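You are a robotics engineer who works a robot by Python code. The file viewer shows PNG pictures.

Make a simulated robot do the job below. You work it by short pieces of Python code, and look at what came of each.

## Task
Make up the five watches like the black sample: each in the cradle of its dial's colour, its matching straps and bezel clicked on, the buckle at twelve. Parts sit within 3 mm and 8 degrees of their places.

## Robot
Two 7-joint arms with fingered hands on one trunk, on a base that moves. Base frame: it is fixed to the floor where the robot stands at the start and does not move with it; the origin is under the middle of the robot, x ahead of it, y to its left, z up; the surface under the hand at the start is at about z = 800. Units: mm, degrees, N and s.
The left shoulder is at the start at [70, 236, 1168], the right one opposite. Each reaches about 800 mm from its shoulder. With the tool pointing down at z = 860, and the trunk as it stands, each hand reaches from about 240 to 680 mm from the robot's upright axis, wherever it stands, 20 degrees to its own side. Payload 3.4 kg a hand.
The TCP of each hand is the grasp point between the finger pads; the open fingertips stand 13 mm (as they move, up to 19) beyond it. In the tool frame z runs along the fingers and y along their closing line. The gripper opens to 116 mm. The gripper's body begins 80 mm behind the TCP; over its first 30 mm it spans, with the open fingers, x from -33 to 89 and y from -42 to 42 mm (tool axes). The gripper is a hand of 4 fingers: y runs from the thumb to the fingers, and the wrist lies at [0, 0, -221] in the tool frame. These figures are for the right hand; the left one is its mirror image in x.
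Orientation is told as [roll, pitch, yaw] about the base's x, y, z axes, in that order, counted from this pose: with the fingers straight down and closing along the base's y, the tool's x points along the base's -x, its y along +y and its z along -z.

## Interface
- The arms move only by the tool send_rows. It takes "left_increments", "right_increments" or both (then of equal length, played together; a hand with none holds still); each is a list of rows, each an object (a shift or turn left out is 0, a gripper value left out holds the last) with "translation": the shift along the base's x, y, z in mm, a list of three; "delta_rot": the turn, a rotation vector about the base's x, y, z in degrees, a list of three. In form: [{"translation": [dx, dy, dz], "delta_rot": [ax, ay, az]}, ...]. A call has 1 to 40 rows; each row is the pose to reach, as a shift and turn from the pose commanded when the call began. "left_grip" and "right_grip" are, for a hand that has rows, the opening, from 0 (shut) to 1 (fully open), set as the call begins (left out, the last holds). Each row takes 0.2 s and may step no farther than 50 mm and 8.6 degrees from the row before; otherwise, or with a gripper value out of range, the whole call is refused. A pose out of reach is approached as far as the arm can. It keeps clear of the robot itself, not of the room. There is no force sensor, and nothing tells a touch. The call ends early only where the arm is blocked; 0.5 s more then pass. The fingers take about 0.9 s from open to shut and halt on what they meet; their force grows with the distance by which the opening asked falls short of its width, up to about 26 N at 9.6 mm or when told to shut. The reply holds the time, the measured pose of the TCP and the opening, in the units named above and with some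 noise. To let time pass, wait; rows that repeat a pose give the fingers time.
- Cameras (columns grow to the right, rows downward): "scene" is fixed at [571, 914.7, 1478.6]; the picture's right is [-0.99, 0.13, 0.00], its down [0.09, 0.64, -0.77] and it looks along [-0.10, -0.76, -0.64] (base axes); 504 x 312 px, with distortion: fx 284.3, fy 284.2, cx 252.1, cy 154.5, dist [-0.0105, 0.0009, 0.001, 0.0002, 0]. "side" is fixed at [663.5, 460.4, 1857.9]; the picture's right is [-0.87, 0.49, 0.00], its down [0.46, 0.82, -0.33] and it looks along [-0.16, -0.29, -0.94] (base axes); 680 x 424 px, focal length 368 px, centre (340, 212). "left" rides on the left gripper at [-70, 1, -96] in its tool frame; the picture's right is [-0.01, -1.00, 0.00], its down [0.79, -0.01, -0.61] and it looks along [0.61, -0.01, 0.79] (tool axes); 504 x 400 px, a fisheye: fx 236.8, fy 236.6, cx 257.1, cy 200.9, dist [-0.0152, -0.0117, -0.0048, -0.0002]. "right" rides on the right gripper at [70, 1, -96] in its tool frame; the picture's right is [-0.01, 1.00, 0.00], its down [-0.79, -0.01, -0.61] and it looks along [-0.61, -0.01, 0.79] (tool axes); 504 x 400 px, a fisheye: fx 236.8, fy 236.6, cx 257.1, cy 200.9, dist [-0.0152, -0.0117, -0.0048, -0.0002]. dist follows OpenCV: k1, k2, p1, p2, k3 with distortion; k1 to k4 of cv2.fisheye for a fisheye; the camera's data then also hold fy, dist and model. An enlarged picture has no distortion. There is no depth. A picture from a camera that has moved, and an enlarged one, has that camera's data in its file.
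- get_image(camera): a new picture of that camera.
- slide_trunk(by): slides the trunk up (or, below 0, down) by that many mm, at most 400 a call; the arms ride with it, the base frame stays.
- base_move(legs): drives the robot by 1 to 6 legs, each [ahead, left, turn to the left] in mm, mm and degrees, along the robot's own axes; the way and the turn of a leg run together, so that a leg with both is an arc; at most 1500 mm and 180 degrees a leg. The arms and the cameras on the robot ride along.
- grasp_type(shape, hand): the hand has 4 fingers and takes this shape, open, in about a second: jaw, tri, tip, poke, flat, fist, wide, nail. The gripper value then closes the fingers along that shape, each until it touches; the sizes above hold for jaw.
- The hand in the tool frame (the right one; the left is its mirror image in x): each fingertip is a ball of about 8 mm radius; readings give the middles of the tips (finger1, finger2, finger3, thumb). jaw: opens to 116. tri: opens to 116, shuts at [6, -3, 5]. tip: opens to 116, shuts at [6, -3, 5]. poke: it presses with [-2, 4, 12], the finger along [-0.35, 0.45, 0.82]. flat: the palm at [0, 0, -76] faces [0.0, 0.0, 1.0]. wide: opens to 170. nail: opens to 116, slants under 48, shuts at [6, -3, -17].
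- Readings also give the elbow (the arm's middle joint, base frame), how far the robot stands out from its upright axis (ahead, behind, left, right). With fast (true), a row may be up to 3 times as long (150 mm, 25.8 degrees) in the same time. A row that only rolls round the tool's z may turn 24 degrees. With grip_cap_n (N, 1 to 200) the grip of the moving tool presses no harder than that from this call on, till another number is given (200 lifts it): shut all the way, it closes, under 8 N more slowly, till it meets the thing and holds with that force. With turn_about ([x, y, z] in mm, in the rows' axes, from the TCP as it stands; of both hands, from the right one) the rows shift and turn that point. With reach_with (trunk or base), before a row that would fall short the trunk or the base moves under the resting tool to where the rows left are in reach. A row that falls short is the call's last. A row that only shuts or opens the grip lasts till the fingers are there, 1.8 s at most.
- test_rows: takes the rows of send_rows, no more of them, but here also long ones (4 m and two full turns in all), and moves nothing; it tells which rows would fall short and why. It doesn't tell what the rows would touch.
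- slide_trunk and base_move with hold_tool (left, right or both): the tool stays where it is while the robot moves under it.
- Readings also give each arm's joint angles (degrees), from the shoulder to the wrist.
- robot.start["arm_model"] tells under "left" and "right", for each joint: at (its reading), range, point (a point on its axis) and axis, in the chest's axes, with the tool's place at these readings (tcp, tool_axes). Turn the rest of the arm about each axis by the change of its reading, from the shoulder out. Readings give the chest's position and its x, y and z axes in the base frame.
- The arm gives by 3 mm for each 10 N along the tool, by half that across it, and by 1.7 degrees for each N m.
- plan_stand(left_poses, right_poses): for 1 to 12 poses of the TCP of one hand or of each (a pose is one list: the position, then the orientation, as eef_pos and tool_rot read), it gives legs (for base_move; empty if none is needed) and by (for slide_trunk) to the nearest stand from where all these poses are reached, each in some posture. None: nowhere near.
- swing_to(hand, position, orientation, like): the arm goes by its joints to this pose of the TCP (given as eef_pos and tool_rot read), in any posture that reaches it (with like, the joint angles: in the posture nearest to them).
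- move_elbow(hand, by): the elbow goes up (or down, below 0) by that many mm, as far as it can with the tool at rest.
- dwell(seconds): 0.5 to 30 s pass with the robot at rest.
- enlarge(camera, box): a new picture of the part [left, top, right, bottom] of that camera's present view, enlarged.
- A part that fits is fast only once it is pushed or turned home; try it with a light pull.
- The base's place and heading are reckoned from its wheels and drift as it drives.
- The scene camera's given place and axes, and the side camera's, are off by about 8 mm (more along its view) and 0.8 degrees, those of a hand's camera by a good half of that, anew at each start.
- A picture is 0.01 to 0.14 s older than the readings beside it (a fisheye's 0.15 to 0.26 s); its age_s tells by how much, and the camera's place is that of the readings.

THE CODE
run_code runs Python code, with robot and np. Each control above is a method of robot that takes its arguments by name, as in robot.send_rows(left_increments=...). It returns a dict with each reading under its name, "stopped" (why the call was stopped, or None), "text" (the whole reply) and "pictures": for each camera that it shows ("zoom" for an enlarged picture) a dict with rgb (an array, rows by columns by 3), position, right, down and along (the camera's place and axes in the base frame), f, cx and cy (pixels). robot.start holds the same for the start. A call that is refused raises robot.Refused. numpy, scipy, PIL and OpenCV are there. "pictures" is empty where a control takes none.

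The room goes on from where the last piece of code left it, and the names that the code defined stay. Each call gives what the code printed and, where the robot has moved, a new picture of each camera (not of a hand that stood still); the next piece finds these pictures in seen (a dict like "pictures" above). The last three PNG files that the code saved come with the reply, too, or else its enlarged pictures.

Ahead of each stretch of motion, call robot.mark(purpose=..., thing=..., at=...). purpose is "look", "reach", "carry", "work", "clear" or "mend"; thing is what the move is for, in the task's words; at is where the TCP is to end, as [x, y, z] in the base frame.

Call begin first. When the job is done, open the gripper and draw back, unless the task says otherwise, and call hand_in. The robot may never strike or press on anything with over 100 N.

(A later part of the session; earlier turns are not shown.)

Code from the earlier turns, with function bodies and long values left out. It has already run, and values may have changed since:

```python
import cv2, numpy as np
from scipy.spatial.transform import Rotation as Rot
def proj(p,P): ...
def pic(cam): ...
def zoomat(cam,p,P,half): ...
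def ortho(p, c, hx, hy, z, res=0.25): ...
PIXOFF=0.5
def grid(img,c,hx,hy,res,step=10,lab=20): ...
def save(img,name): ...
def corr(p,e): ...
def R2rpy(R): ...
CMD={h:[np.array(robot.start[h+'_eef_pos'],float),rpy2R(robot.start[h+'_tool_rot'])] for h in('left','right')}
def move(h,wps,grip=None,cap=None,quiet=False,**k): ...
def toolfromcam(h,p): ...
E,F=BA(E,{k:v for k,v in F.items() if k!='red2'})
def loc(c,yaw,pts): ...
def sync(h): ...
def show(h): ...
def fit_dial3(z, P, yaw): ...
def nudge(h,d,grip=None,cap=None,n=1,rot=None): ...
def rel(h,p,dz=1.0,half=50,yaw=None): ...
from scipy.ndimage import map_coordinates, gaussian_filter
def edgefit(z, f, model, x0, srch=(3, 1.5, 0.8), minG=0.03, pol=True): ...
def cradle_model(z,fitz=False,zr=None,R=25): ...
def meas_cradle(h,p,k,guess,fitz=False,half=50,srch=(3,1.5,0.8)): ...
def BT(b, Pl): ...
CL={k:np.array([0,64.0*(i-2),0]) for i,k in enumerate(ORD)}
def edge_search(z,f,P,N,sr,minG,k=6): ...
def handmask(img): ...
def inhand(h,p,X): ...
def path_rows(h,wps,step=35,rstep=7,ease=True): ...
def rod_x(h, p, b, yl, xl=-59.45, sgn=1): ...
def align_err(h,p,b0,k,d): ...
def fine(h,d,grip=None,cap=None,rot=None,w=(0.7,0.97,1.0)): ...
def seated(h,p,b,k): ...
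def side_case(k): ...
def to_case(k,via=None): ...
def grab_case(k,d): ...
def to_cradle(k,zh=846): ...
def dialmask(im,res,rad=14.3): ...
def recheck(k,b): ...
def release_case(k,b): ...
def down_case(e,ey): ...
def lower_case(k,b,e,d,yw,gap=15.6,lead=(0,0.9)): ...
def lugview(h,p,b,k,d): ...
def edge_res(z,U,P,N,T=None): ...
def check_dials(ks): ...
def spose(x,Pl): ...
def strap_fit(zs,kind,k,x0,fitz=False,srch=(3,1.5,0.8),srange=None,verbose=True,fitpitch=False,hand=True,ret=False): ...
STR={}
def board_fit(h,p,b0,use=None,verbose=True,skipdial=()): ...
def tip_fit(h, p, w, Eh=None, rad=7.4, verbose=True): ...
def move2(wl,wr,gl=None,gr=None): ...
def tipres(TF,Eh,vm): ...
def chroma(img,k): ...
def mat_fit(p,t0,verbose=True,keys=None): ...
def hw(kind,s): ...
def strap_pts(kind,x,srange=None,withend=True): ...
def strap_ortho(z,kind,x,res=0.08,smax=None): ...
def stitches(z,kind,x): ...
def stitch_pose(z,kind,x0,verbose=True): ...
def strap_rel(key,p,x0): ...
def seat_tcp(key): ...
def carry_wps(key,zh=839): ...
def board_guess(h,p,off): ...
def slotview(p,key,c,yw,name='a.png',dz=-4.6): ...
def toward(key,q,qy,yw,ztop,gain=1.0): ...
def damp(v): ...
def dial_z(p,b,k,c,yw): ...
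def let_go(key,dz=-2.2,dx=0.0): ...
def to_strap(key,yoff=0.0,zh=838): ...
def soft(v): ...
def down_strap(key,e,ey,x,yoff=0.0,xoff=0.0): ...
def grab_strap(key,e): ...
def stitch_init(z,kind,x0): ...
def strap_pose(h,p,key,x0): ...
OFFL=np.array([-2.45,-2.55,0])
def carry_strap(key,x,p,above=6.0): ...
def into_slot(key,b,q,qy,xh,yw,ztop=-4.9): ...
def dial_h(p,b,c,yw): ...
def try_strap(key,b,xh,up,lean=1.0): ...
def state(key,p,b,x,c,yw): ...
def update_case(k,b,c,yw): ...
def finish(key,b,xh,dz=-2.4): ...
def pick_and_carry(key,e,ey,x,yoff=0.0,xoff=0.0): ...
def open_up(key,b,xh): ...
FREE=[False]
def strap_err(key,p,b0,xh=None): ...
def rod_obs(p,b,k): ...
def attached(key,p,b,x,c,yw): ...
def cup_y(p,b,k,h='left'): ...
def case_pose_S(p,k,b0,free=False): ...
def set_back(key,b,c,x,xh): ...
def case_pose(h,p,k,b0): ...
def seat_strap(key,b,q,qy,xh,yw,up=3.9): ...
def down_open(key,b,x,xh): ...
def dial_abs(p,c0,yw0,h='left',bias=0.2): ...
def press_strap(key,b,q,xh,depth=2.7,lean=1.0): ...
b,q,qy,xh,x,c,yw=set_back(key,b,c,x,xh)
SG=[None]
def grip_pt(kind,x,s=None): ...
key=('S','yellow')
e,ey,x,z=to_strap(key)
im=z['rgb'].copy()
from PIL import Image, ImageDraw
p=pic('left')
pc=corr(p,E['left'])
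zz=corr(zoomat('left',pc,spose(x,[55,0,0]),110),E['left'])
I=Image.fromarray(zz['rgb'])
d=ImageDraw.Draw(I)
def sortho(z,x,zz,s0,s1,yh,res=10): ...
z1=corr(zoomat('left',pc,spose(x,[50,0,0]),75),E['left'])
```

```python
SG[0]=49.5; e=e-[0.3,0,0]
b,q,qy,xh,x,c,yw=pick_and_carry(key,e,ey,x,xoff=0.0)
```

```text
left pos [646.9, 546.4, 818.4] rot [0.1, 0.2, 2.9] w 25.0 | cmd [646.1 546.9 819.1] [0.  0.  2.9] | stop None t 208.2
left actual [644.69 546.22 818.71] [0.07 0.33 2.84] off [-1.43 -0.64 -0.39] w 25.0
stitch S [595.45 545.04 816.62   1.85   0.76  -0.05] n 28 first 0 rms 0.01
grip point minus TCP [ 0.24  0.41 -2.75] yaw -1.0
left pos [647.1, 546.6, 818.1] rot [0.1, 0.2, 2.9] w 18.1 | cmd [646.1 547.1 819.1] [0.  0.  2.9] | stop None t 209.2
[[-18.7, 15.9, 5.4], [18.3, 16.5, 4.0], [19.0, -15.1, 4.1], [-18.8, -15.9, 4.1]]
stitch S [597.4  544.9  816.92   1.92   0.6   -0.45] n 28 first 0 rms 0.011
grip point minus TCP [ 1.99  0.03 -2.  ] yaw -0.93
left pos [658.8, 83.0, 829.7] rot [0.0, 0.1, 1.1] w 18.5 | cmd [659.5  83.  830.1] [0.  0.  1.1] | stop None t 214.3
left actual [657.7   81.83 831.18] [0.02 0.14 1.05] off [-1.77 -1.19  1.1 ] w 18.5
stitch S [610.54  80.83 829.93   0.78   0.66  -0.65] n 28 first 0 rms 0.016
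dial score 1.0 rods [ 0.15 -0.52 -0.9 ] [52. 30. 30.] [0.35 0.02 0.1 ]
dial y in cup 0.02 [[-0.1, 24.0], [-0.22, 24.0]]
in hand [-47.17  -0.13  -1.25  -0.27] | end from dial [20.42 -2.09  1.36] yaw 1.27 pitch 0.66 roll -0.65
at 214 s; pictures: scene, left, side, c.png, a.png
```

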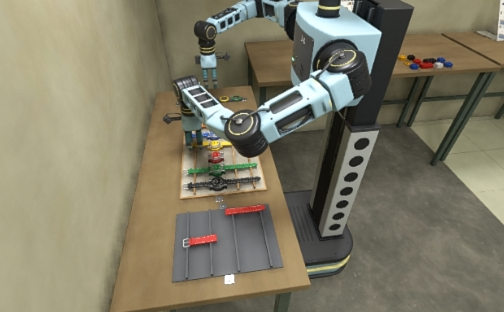

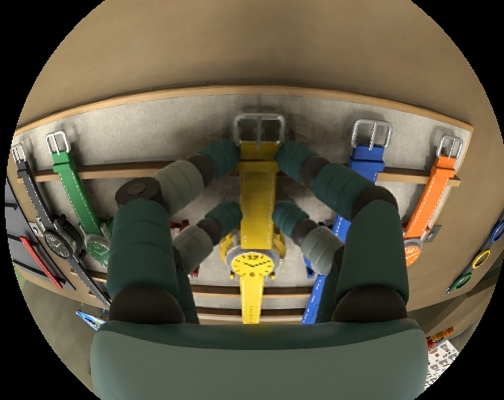

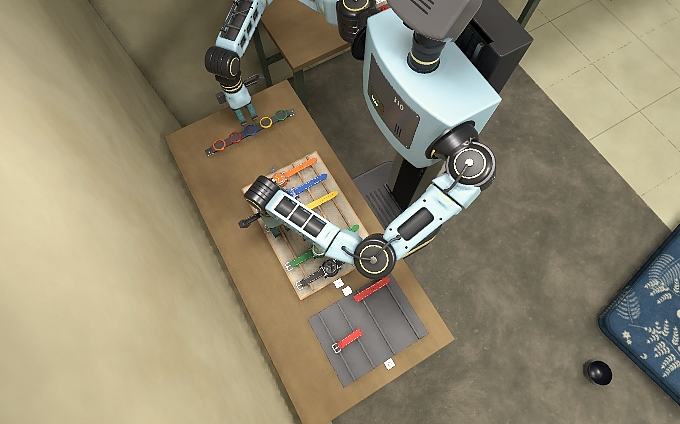

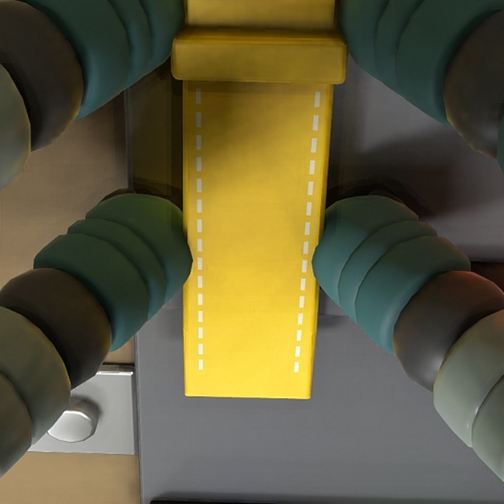

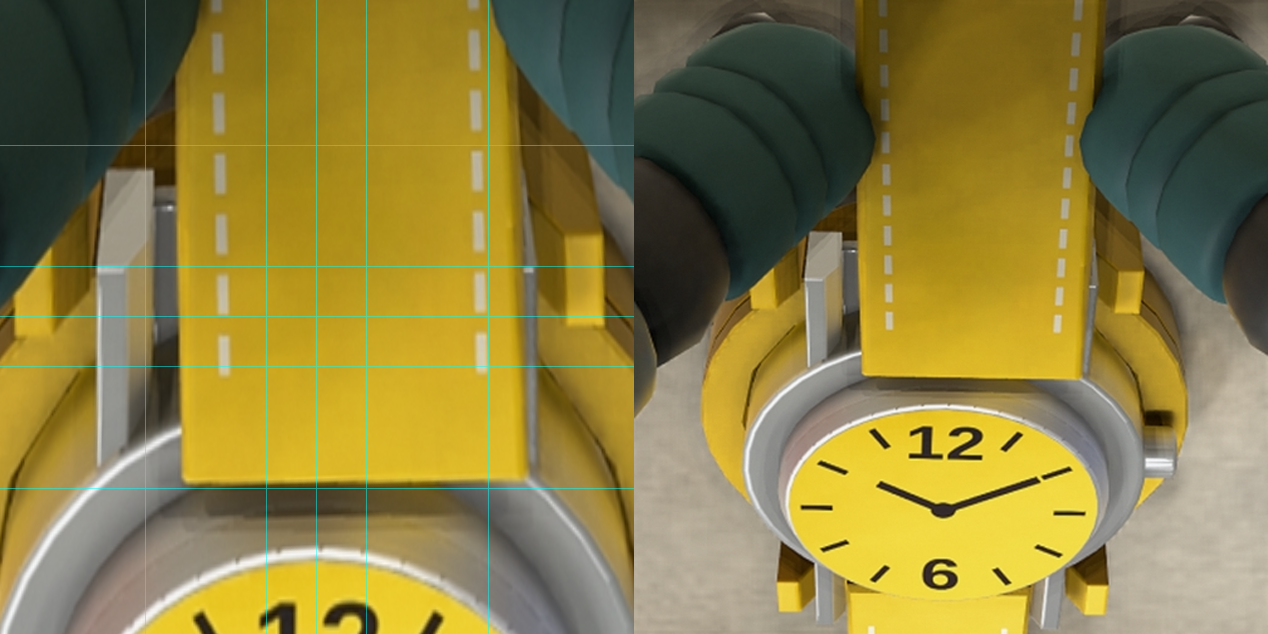

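```python
robot.mark(purpose='carry',thing='yellow buckle strap',at=[660.,84.5,825.])
r=fine('left',[0.35,1.6,-1.4]); p=show('left'); b,q,qy,xh,x,c,yw=strap_err(key,p,b,xh); slotview(p,key,c,yw)
if abs(q[1])<1.2: b,q,qy,xh,x,c,yw=seat_strap(key,b,q,qy,xh,yw,up=4.4)
```

```text
left pos [660.2, 85.5, 829.3] rot [0.0, 0.1, 1.1] w 18.5 | cmd [659.8  84.6 828.7] [0.  0.  1.1] | stop None t 214.9
left actual [658.98  85.54 829.76] [0.08 0.21 1.05] off [-0.84  0.91  1.08] w 18.5
stitch S [611.77  84.56 828.5    0.78   0.75  -0.55] n 28 first 0 rms 0.02
board from rods [-0.35 -0.11] [1 1 1] | dial, if seated, at x 0.19
dial y in cup -0.02 [[-0.0, 23.0], [-0.25, 29.0]]
in hand [-47.22  -0.12  -1.26  -0.27] | end from dial [20.8   0.21 -0.05] yaw 1.12 pitch 0.75 roll -0.55
left pos [661.3, 85.2, 825.0] rot [0.0, 0.1, 1.1] w 18.5 | cmd [660.   84.5 823.8] [0.  0.  1.1] | stop None t 216.2
left actual [658.38  84.19 824.65] [-0.02  0.21  1.04] off [-1.59 -0.31  0.82] w 18.5
stitch S [611.2   83.05 823.45   0.92   0.63  -0.26] n 28 first 0 rms 0.018
  end edge seen at -2.35
board from rods [0. 0.] [0 0 0] | dial, if seated, at x -0.0
dial y in cup 0.35 [[-0.32, 24.0], [-0.65, 29.0]]
in hand [-47.2   -0.28  -1.2   -0.12] | end from dial [20.83 -0.22 -4.76] yaw 0.26 pitch 0.63 roll -0.26
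left pos [659.1, 86.3, 822.3] rot [-0.1, -0.7, 1.0] w 18.3 | cmd [660.1  84.6 821.2] [-0.  -1.   1.1] | stop None t 217.4
left actual [659.68  83.93 824.13] [-0.   -0.81  1.05] off [-0.41 -0.68  2.96] w 18.3
stitch S [613.01  82.66 823.5    1.45   0.01  -0.06] n 28 first 0 rms 0.02
  end edge seen at -2.3
board from rods [ 0.09 -0.17] [0 1 0] | dial, if seated, at x -0.34
dial y in cup 0.23 [[-0.3, 24.0], [-0.45, 29.0]]
in hand [-46.69  -0.41  -0.63   0.4 ] | end from dial [21.12 -0.03 -4.73] yaw 0.94 pitch 0.01 roll -0.06
   end rose 0.23 | gap if the case came along 20.79 | gap if it stayed 21.12
left pos [660.5, 85.2, 824.1] rot [0.1, 0.0, 1.1] w 18.3 | cmd [660.1  84.6 825.6] [0.  0.  1.1] | stop None t 218.3
left actual [657.97  82.34 825.54] [0.13 0.03 0.96] off [-2.12 -2.27 -0.02] w 18.3
stitch S [611.11  81.12 824.23   1.37  -0.3   -0.2 ] n 27 first 0 rms 0.031
  end edge seen at -2.3
board from rods [-1.53 -0.85] [0 1 1] | dial, if seated, at x 0.31
dial y in cup 0.25 [[-0.55, 24.0], [-0.3, 29.0]]
in hand [-46.88  -0.44  -1.31   0.4 ] | end from dial [22.67  0.05 -3.57] yaw 1.16 pitch -0.3 roll -0.2
   end rose 1.39 | gap if the case came along 20.83 | gap if it stayed 22.67
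at 218 s; pictures: scene, left, side, a.png, b.png
```

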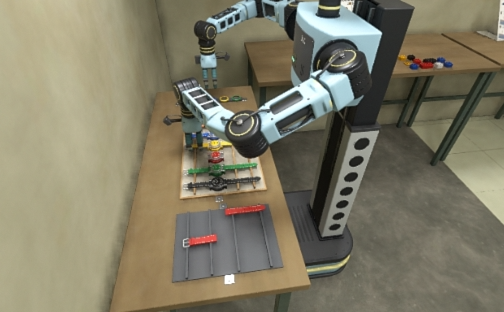

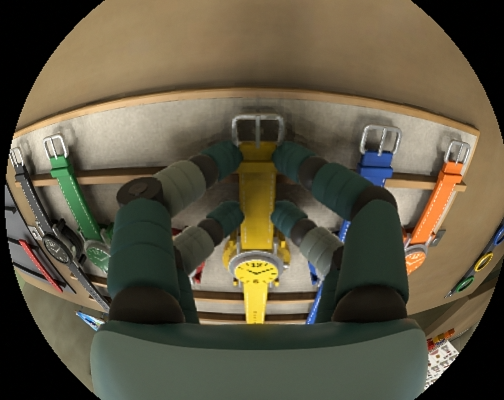

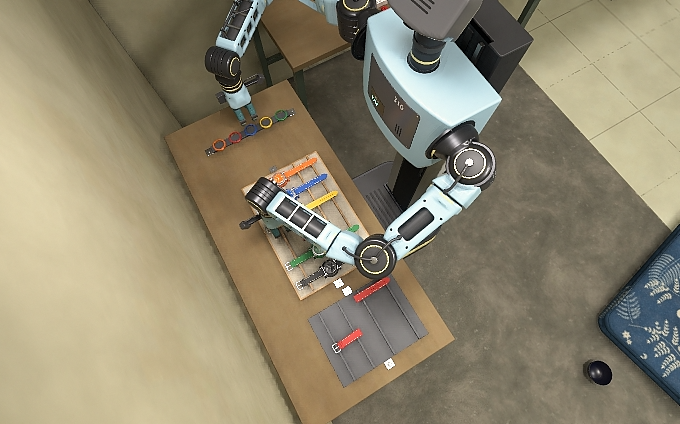

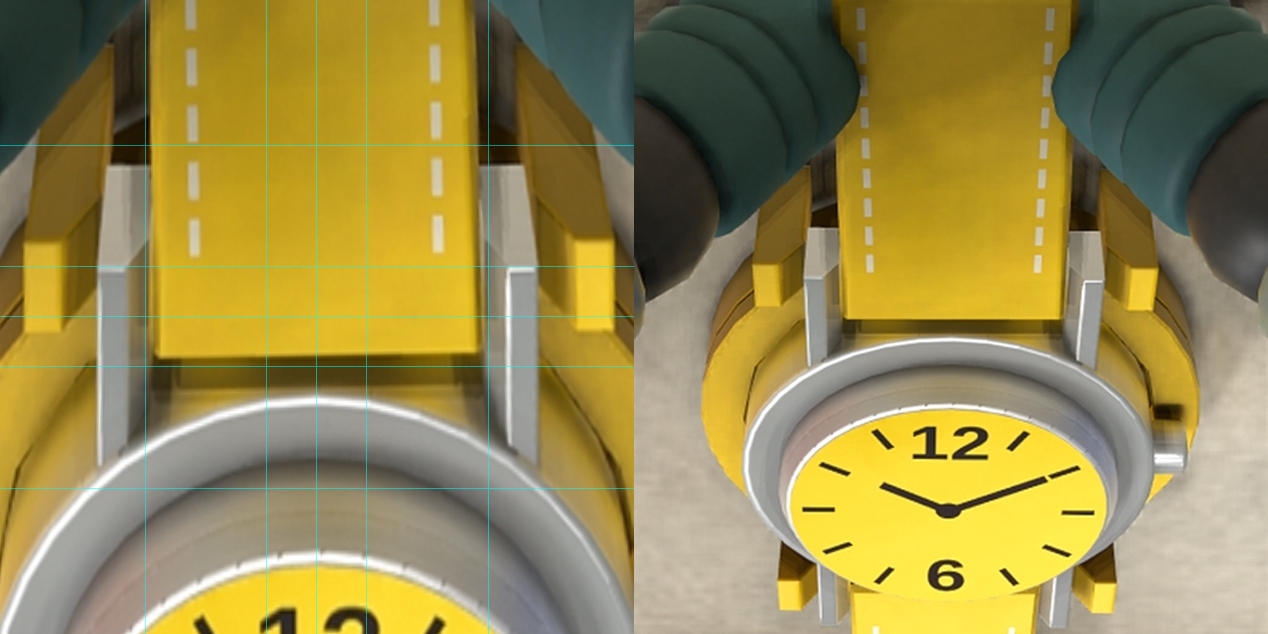

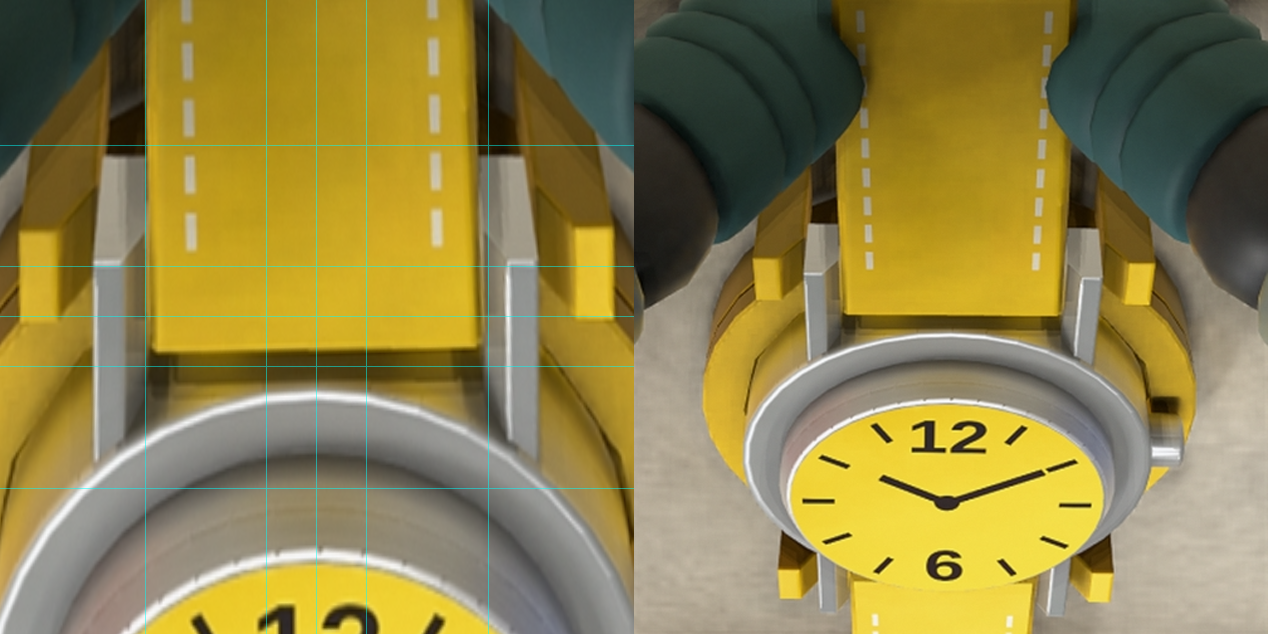

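```python
down_open(key,b,x,xh); SG[0]=None
key=('L','red'); FREE[0]=False; e,ey,x,z=to_strap(key); save(z['rgb'],'c.png')
```

```text
left pos [660.7, 85.6, 823.8] rot [0.1, -0.1, 1.1] w 18.3 | cmd [660.1  84.6 823.3] [0.  0.  1.1] | stop None t 219.3
left pos [661.1, 85.9, 823.8] rot [0.1, -0.1, 1.1] w 22.6 | cmd [660.1  84.6 823.3] [0.  0.  1.1] | stop None t 220.0
stitch S [611.24  82.09 822.41   1.66   0.27  -0.06] n 28 first 0 rms 0.01
  end edge seen at -1.9
board from rods [0. 0.] [0 0 0] | dial, if seated, at x -0.0
dial y in cup 0.06 [[0.0, 23.0], [-0.4, 29.0]]
in hand [-46.97  -0.77  -1.05   0.62] | end from dial [20.25 -0.06 -5.35] yaw 0.95 pitch 0.27 roll -0.06
   end rose -0.39 | gap if the case came along 20.66 | gap if it stayed 20.25
yellow dial now [-0.    0.06 10.9 ] -1.17
left pos [526.4, 387.0, 839.1] rot [-0.1, 0.1, 3.2] w 24.7 | cmd [525.6 387.6 838. ] [0.  0.  3.4] | stop None t 224.0
left actual [525.49 388.09 838.27] [0.03 0.22 3.24] off [-0.14  0.53  0.27] w 24.7
stitch L [571.86 385.61 816.51   1.31   0.14   0.05] n 56 first 0 rms 0.018
grip point minus TCP [ -0.12  -3.54 -21.65] yaw -1.92
at 224 s; pictures: scene, left, side, a.png, c.png
```

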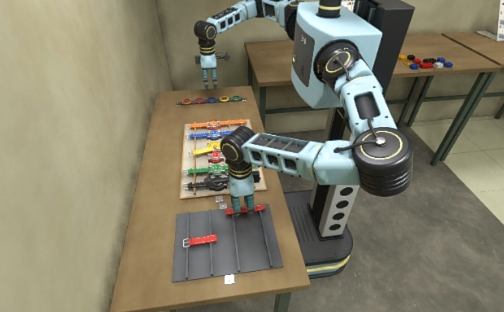

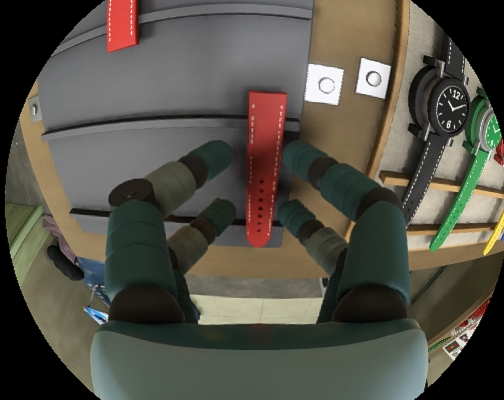

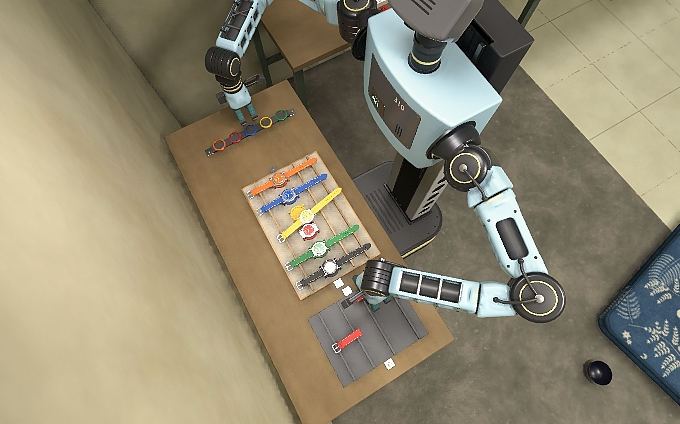

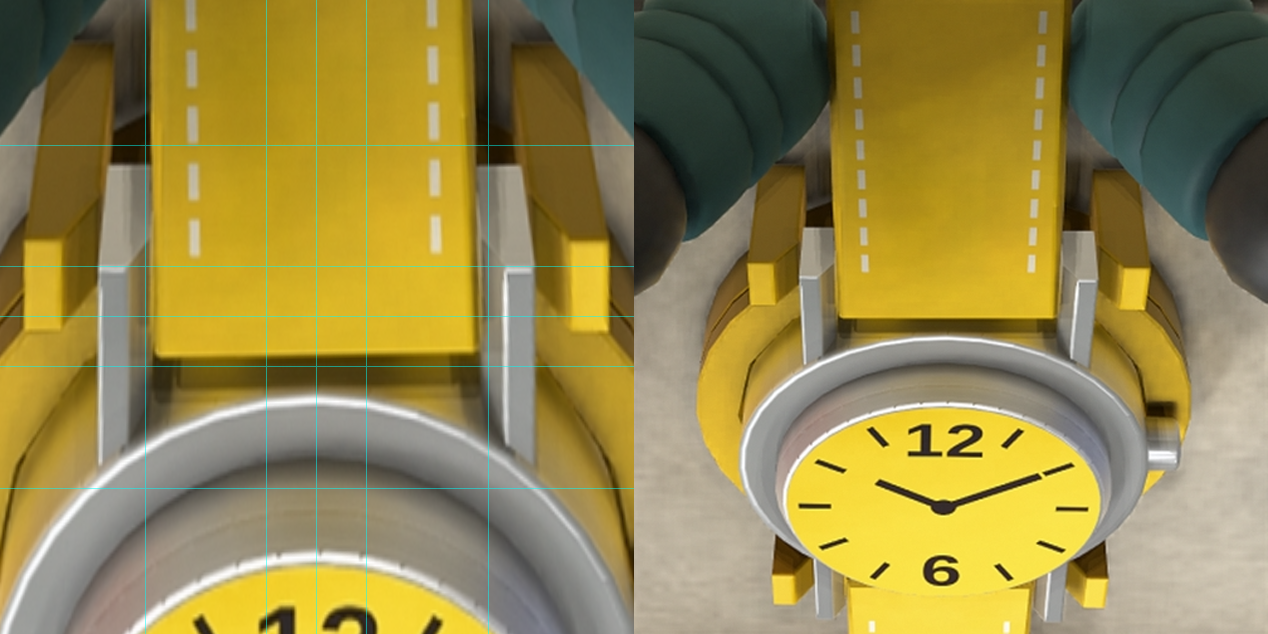

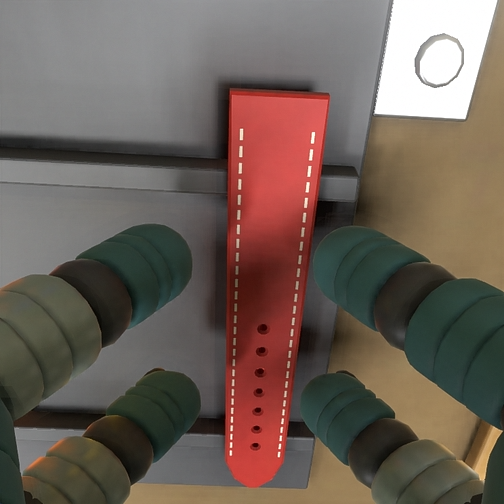

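```python
ps=pic('side'); pc_=corr(ps,E['side']); z1=corr(zoomat('side',pc_,[580,115,825],57),E['side'])
pn=pic('scene'); pn_=corr(pn,E['scene']); z2=corr(zoomat('scene',pn_,[580,115,825],45),E['scene'])
save(z1['rgb'],'a.png'); save(z2['rgb'],'b.png')
o=ortho(z1,[580,115],135,90,829,0.25); save(grid(o,[580,115],135,90,0.25),'c.png')
```

```text
at 224 s; pictures: a.png, b.png, c.png
```

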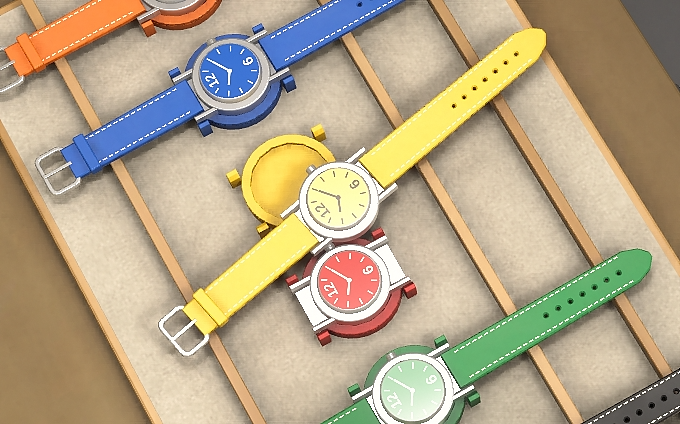

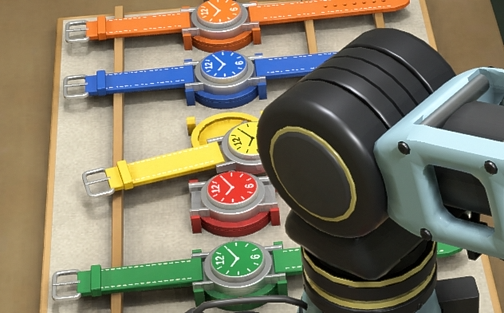

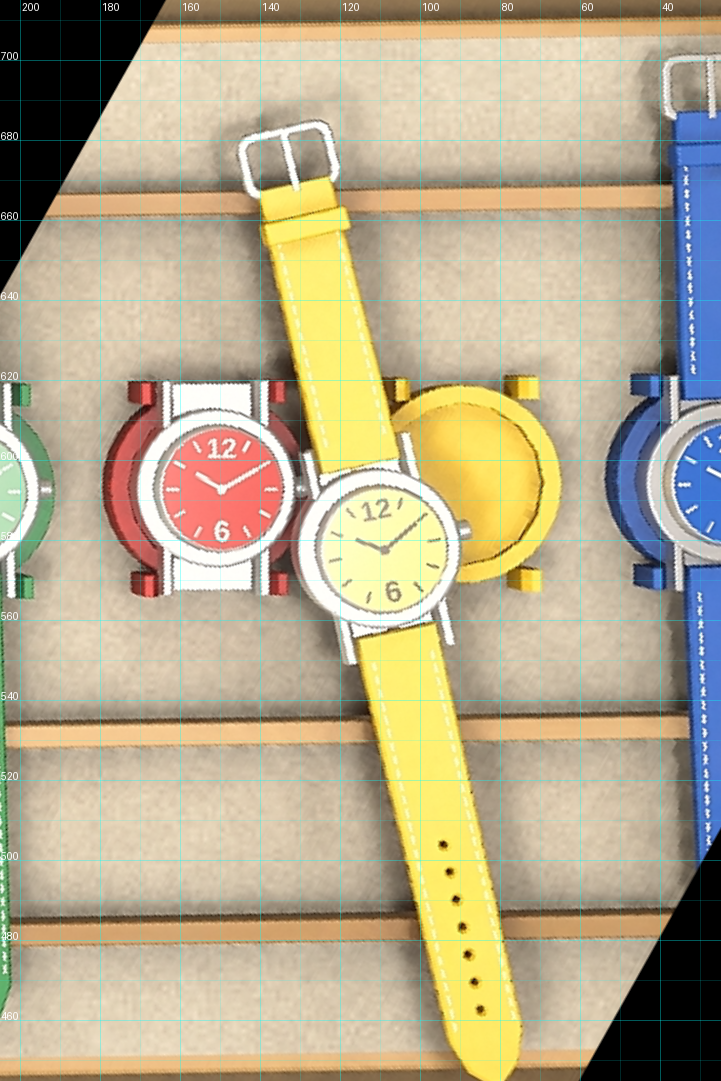

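```python
LRED=(e.copy(),ey,x.copy())
STR[('L','red')]=np.r_[STR[('L','red')][:3]+[0,0,0],x[3],0]
Q=fit_dial3(z1,np.array([578,110.5,835.]),14); print(Q)
```

```text
(array([578.468, 112.536, 839.42 ]), np.float64(11.85), np.float64(0.9722792111624707))
at 224 s; pictures: none, as the robot has not moved
```

```python
key=('L','yellow'); x0=np.r_[loc(np.array([578.2,111,831.]),12.5,[-20.95,0,0]),12.5]
T=grip_pt('L',x0)+OFFL; P=CMD['left'][0]
robot.mark(purpose='mend',thing='yellow watch',at=[float(T[0]),float(T[1]),834.])
r=move('left',[(P+[0,-8,22],None,20),(np.r_[T[:2]+[0,25],870],(0,0,12.5),44),(np.r_[T[:2],860],None,12)],grip=28)
p=show('left'); P,R=toolfromcam('left',p)
try:
    e,ey,x,z=strap_rel(key,p,np.r_[x0[:3]+OFFL+(P-CMD['left'][0])*0.7,12.5]); save(z['rgb'],'c.png')
except Exception as ex: print(ex)
pc=corr(p,E['left']); zz=corr(zoomat('left',pc,np.array([580,105,830.]),75),E['left']); save(zz['rgb'],'a.png')
```

```text
left pos [509.4, 94.5, 860.2] rot [0.0, 0.2, 12.4] w 28.3 | cmd [509.9  93.9 860. ] [ 0.   0.  12.5] | stop None t 227.5
left actual [508.58  93.22 860.88] [-0.09  0.23 12.27] off [-1.32 -0.63  0.88] w 28.3
stitch L [554.72 103.86 830.81  12.1    0.77  -3.95] n 56 first 0 rms 0.021
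grip point minus TCP [  0.69   0.89 -29.44] yaw -0.17
at 227 s; pictures: scene, left, side, c.png, a.png
```

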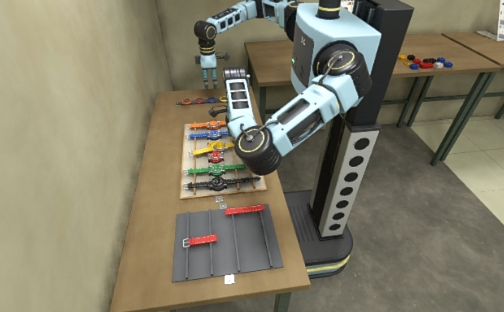

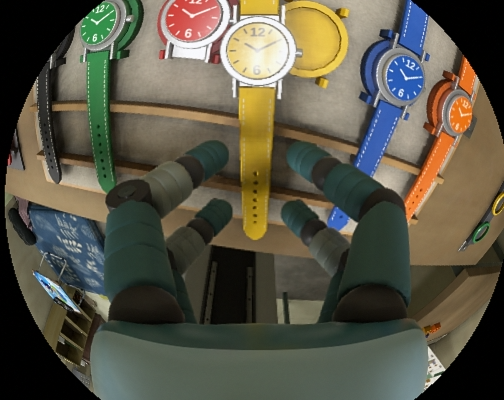

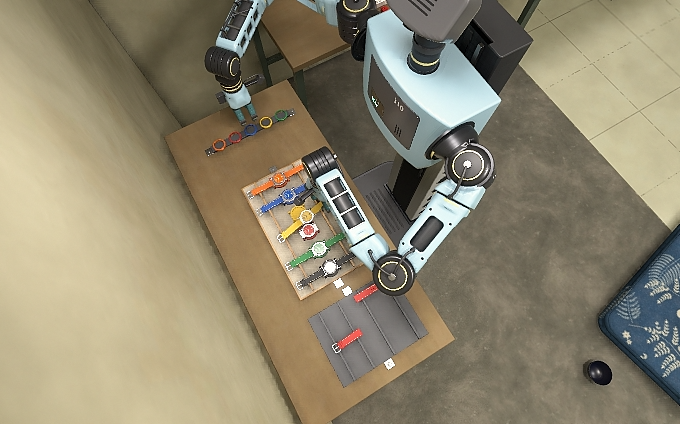

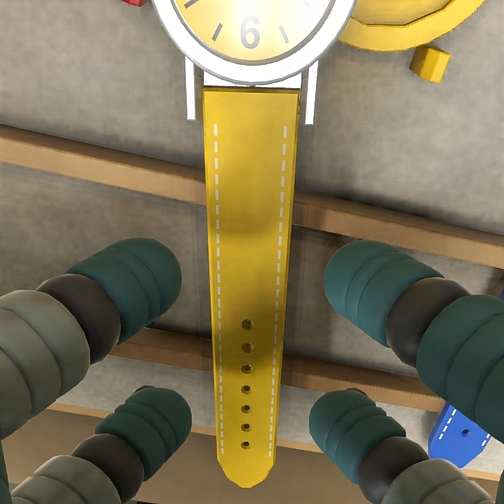

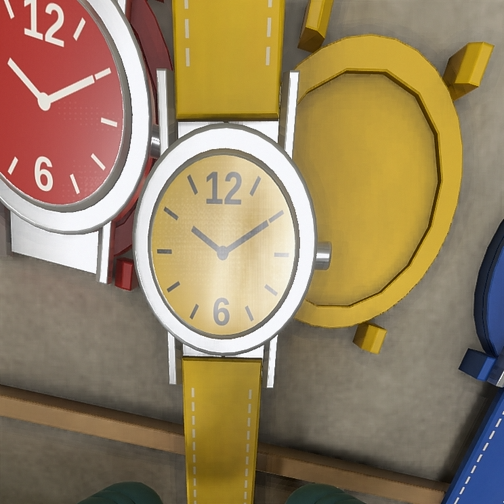

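```python
P=CMD['left'][0]; v=np.array([0.4,0.6,0]); dz=e[2]+3.0
r=move('left',[(P+v+[0,0,dz*0.6],(-3.6,0.6,12.4),9),(P+v+[0,0,dz],None,5)])
p=show('left'); e,ey,x,z=strap_rel(key,p,x); save(z['rgb'],'c.png')
```

```text
left pos [510.8, 93.8, 833.9] rot [-3.6, 0.8, 12.3] w 28.3 | cmd [510.3  94.5 833.6] [-3.6  0.6 12.4] | stop None t 228.9
left actual [509.59  93.33 833.1 ] [-3.52  0.86 12.32] off [-0.71 -1.12 -0.46] w 28.3
stitch L [554.91 103.92 829.27  12.11   0.8   -3.86] n 56 first 0 rms 0.021
grip point minus TCP [-0.14  0.84 -3.18] yaw -0.21
at 229 s; pictures: scene, left, side, c.png
```

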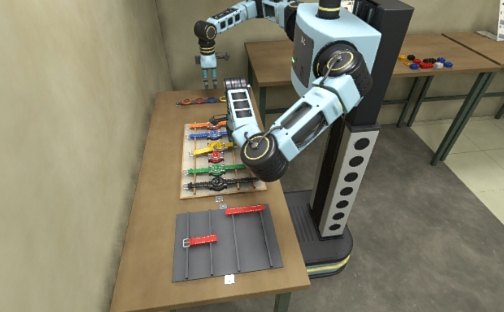

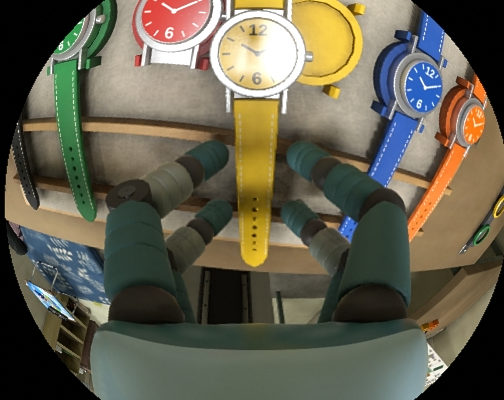

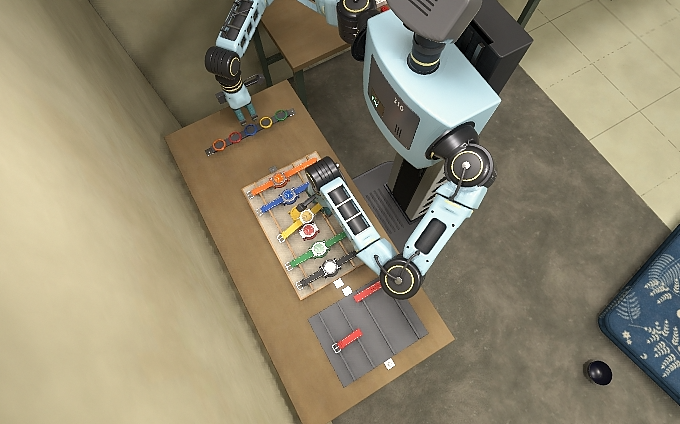

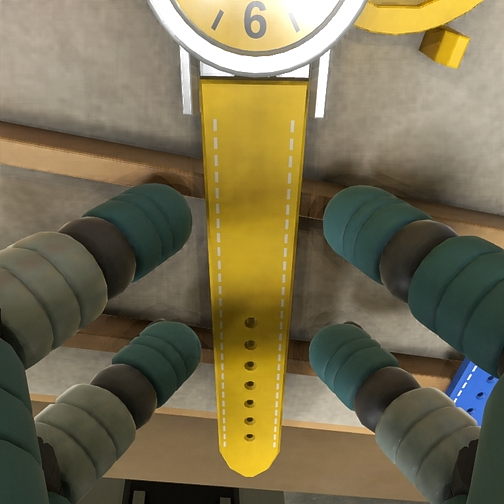

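```python
ok=grab_strap(key,e); p=pic('left'); e,ey,x,z=strap_rel(key,p,x)
if ok and abs(e[2]+2.7)<1.0:
    P=CMD['left'][0]
    r=move('left',[(P+[0,0,2.5],None,1.5),(P+[0,0,8],(0,0,12.4),3)],grip=0,cap=13)
    p=show('left'); e,ey,x,z=strap_rel(key,p,np.r_[x[:3]+[0,0,8],x[3],0,0]); save(z['rgb'],'c.png')
```

```text
left pos [510.9, 94.4, 832.5] rot [-3.6, 0.8, 12.3] w 16.8 | cmd [510.3  95.  833.6] [-3.6  0.6 12.4] | stop None t 230.0
[[-18.9, 16.2, 3.6], [18.5, 14.7, 5.2], [18.8, -15.4, 5.0], [-19.0, -16.5, 4.7]]
stitch L [554.07 103.89 829.5   13.06   0.8   -3.94] n 56 first 0 rms 0.042
grip point minus TCP [-0.16 -0.37 -2.64] yaw 0.64
left pos [509.6, 94.1, 842.4] rot [0.1, 0.1, 12.4] w 17.3 | cmd [510.3  95.  841.6] [ 0.   0.  12.4] | stop None t 231.7
left actual [510.17  94.43 842.58] [ 0.12 -0.1  12.4 ] off [-0.13 -0.53  1.02] w 17.3
stitch L [555.94 104.69 842.56  12.83  -2.62  -0.68] n 48 first 0 rms 0.475
grip point minus TCP [ 0.48 -0.06 -2.15] yaw 0.43
at 232 s; pictures: scene, left, side, c.png
```

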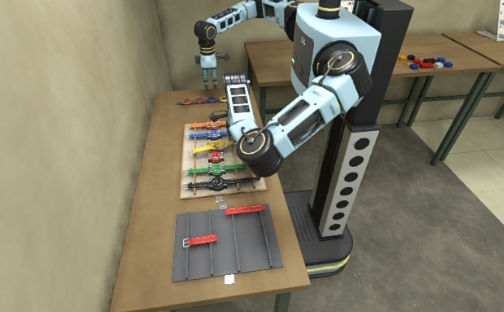

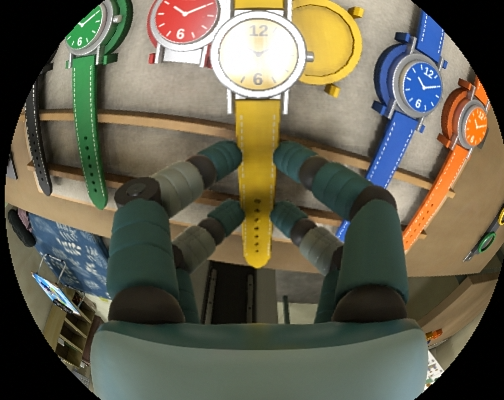

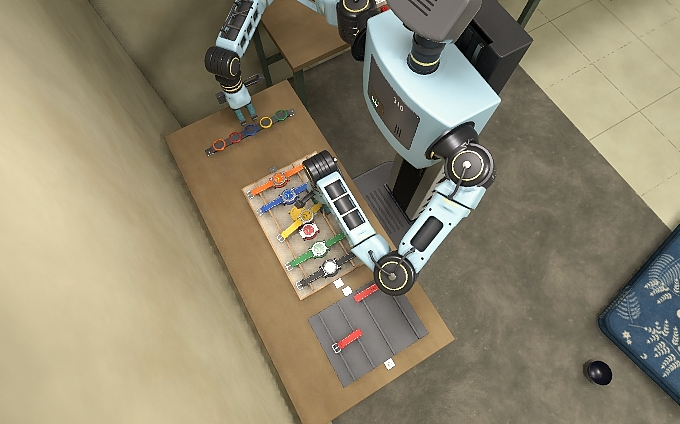

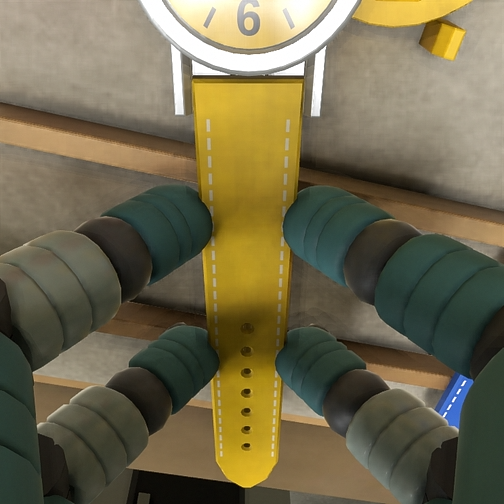

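```python
p=pic('left'); P,R=toolfromcam('left',p); yh=R2rpy(R)[2]
for zz in(-2.0,-2.8):
    x,z=strap_pose('left',p,key,np.r_[loc(P,yh,[46.4,0.2,zz]),yh+0.5,0,0]); xh=np.r_[inhand('left',p,x[:3]),x[3]-yh]; print(xh.round(2))
pc=corr(p,E['left']); c0=spose(x,[20.95,0,4.96]); zd=corr(zoomat('left',pc,c0,46),E['left']); print(c0.round(2),fit_dial3(zd,c0,x[3]))
```

```text
stitch L [555.39 104.69 840.14  12.99   0.17  -0.26] n 53 first 0 rms 0.063
[46.37  0.32 -2.44  0.59]
stitch L [555.38 104.7  840.14  13.     0.18  -0.31] n 52 first 0 rms 0.058
[46.36  0.33 -2.44  0.6 ]
[575.8  109.44 845.04] (array([575.808, 109.253, 844.388]), np.float64(12.497438887335953), np.float64(0.9414361540519026))
at 232 s; pictures: 1404_zoom.png, 1405_zoom.png, 1406_zoom.png
```

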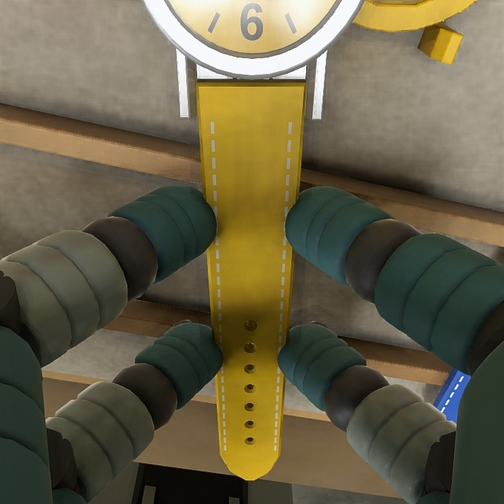

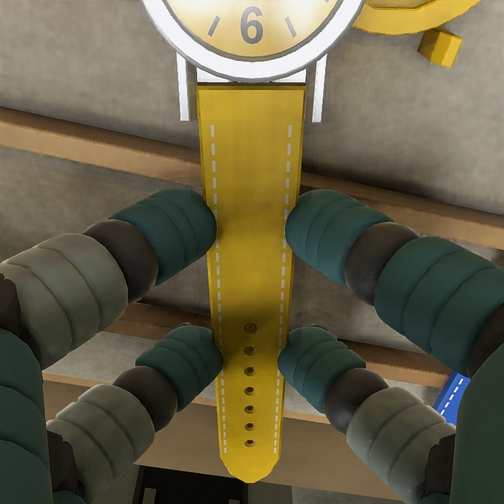

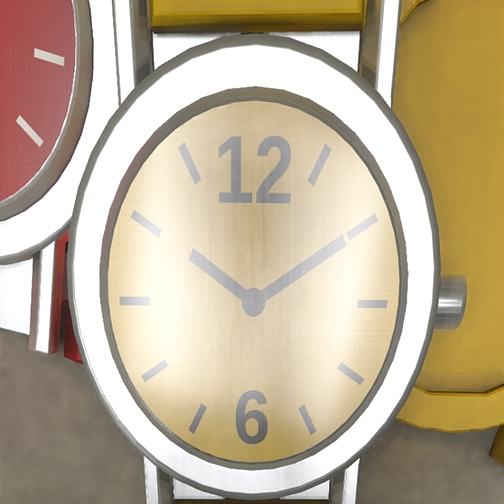

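```python
robot.mark(purpose='mend',thing='yellow watch',at=[523.8,82.4,825.])
T=np.array([523.75,82.4,833.6])
r=move('left',[(np.r_[T[:2],841],(0,0,0.3),7),(T,None,3.5)])
p=show('left')
def watch_err(p,b0,xh):
    P,R=toolfromcam('left',p); yh=R2rpy(R)[2]
    x,z=strap_pose('left',p,key,np.r_[loc(P,yh,xh[:3]),yh+xh[3],0,0]); xh=np.r_[inhand('left',p,x[:3]),x[3]-yh]
    b=board_fit('left',p,b0,use=['red','blue','yellow'],skipdial=('yellow',))
    c=spose(x,[20.95,0,4.96]); q=Rot.from_euler('z',-b[3],degrees=True).apply(c-BT(b,CL['yellow']))-[0,0,10.9]
    print('in hand',xh.round(2),'case from its seat',q.round(2),'yaw',round(x[3]-b[3],2),'pitch',round(x[4],2))
    pc=corr(p,E['left']); save(zoomat('left',pc,c,62)['rgb'],'a.png')
    return b,q,xh,x,c
b,q,xh,x,c=watch_err(p,board_guess('left',p,np.array([-2.5,-3,-0.7])),xh)
```

```text
left pos [523.0, 83.0, 834.3] rot [-0.2, 0.1, 0.4] w 17.3 | cmd [523.8  82.4 833.6] [0.  0.  0.3] | stop None t 233.4
left actual [523.11  81.62 833.98] [-0.02  0.06  0.44] off [-0.64 -0.78  0.38] w 17.3
stitch L [569.47  82.29 831.31   1.03   0.42  -0.44] n 52 first 0 rms 0.049
board [591.41  82.98 816.75   0.76] [] dials [('o', 0.18), ('b', 0.46), ('r', 0.03), ('g', 0.08)]
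in hand [46.37  0.31 -2.67  0.59] case from its seat [-0.96 -0.26  8.46] yaw 0.27 pitch 0.42
at 233 s; pictures: scene, left, side, a.png
```

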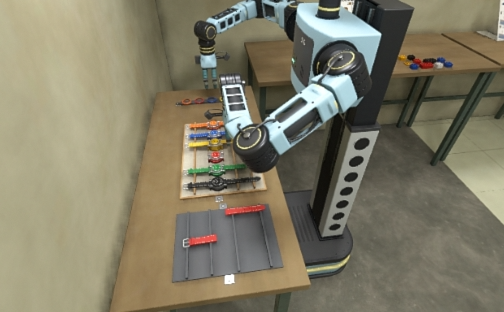

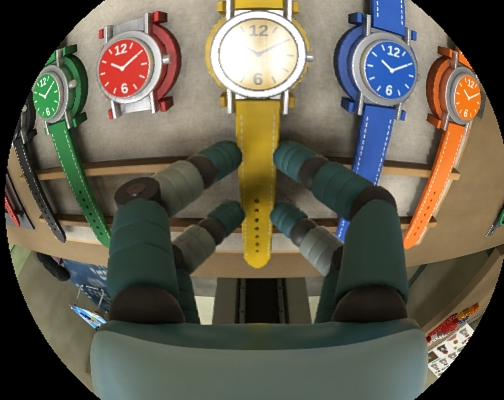

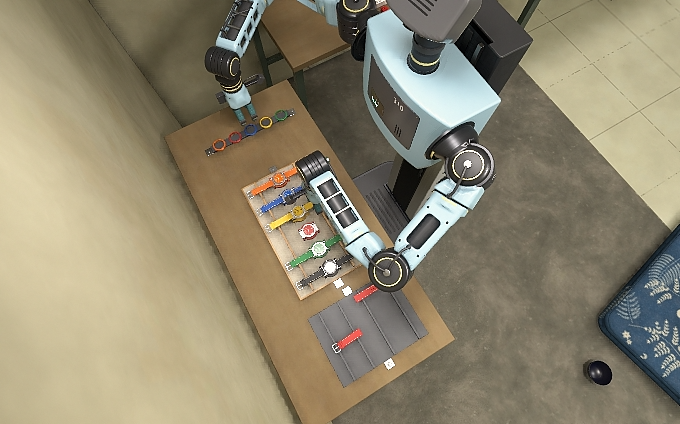

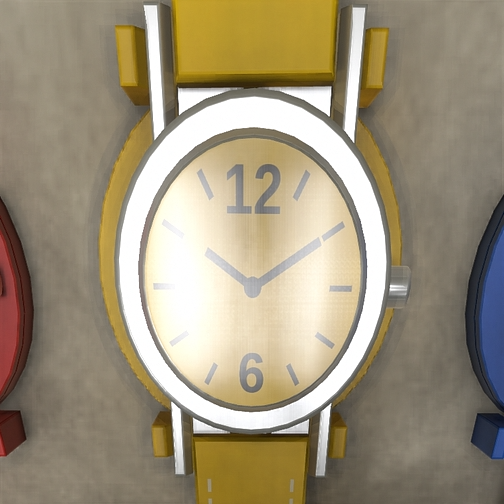

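```python
r=fine('left',[0.5,0.15,-5.0],w=(0.5,0.95,1.0)); p=show('left'); b,q,xh,x,c=watch_err(p,b,xh)
if abs(q[0]+0.3)<0.7 and abs(q[1])<0.6:
    r=fine('left',[-(q[0]+0.3)*0.5,-q[1]*0.5,-q[2]-0.5],w=(0.55,0.95,1.0)); p=show('left'); b,q,xh,x,c=watch_err(p,b,xh)
```

```text
left pos [523.9, 83.9, 828.8] rot [-0.1, 0.1, 0.5] w 17.3 | cmd [524.2  82.6 828.6] [0.  0.  0.3] | stop None t 234.3
left actual [523.58  82.18 828.12] [0.04 0.01 0.31] off [-0.67 -0.37 -0.48] w 17.3
stitch L [569.95  82.75 825.5    0.91   0.37  -0.38] n 52 first 0 rms 0.049
board [591.77  82.64 816.02   0.6 ] [('red', 1, 1)] dials [('o', 0.17), ('b', 0.46), ('r', 0.03), ('g', 0.07)]
in hand [46.37  0.32 -2.62  0.59] case from its seat [-0.83  0.49  3.41] yaw 0.31 pitch 0.37
left pos [525.7, 82.6, 824.9] rot [-0.2, 0.0, 0.5] w 17.5 | cmd [524.5  82.3 824.7] [0.  0.  0.3] | stop None t 235.0
left actual [523.93  81.36 825.91] [-0.06 -0.07  0.44] off [-0.59 -0.94  1.22] w 17.5
stitch L [570.19  82.2  824.05   1.23  -0.52  -0.38] n 52 first 0 rms 0.057
board [591.16  82.42 817.33   0.71] [('red', 5, 5)] dials [('o', 0.23), ('b', 0.47), ('r', 0.06), ('g', 0.13)]
in hand [46.27  0.48 -1.87  0.79] case from its seat [-0.06  0.26  0.96] yaw 0.52 pitch -0.52
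at 235 s; pictures: scene, left, side, a.png
```

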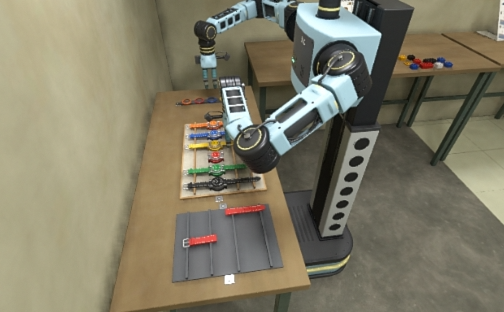

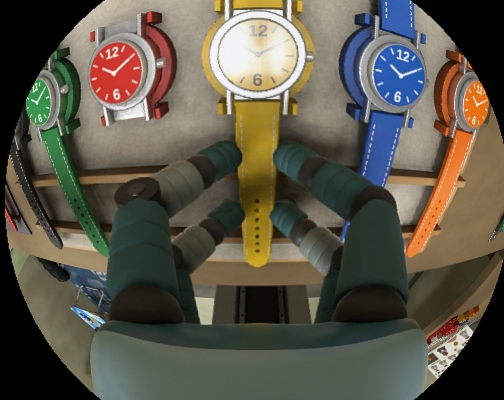

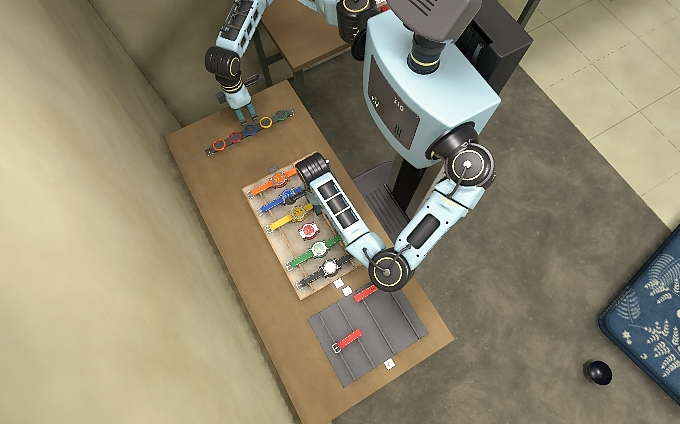

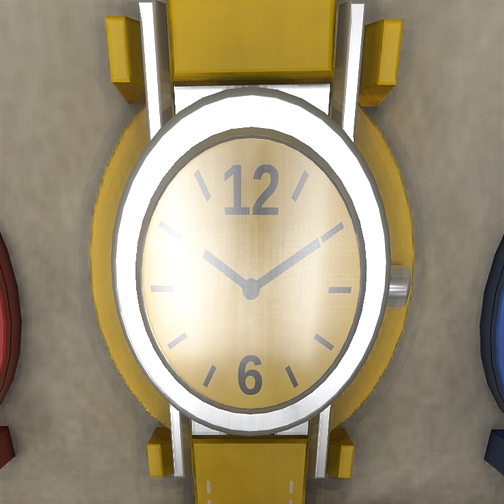

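```python
robot.mark(purpose='clear',thing='yellow watch',at=[524.,82.,855.])
r=nudge('left',[0,0,0],grip=29,n=1); p=pic('left'); b,q,xh,x,c=watch_err(p,b,xh); print(r['left_fingertips'])
```

```text
left pos [525.9, 82.9, 824.5] rot [-0.2, 0.0, 0.5] w 28.4 | cmd [524.5  82.3 824.7] [0.  0.  0.3] | stop None t 236.3
stitch L [570.24  82.12 823.65   0.88  -0.16  -0.  ] n 56 first 0 rms 0.021
board [591.35  82.3  817.67   0.7 ] [('red', 4, 4)] dials [('o', 0.22), ('b', 0.46), ('r', 0.05), ('g', 0.11)]
in hand [46.05  0.1  -1.79  0.45] case from its seat [-0.18  0.14  0.1 ] yaw 0.18 pitch -0.16
[[-19.2, 22.1, 4.7], [18.9, 21.8, 4.8], [18.7, -22.5, 4.6], [-19.0, -21.8, 5.5]]
at 236 s; pictures: scene, left, side, a.png
```

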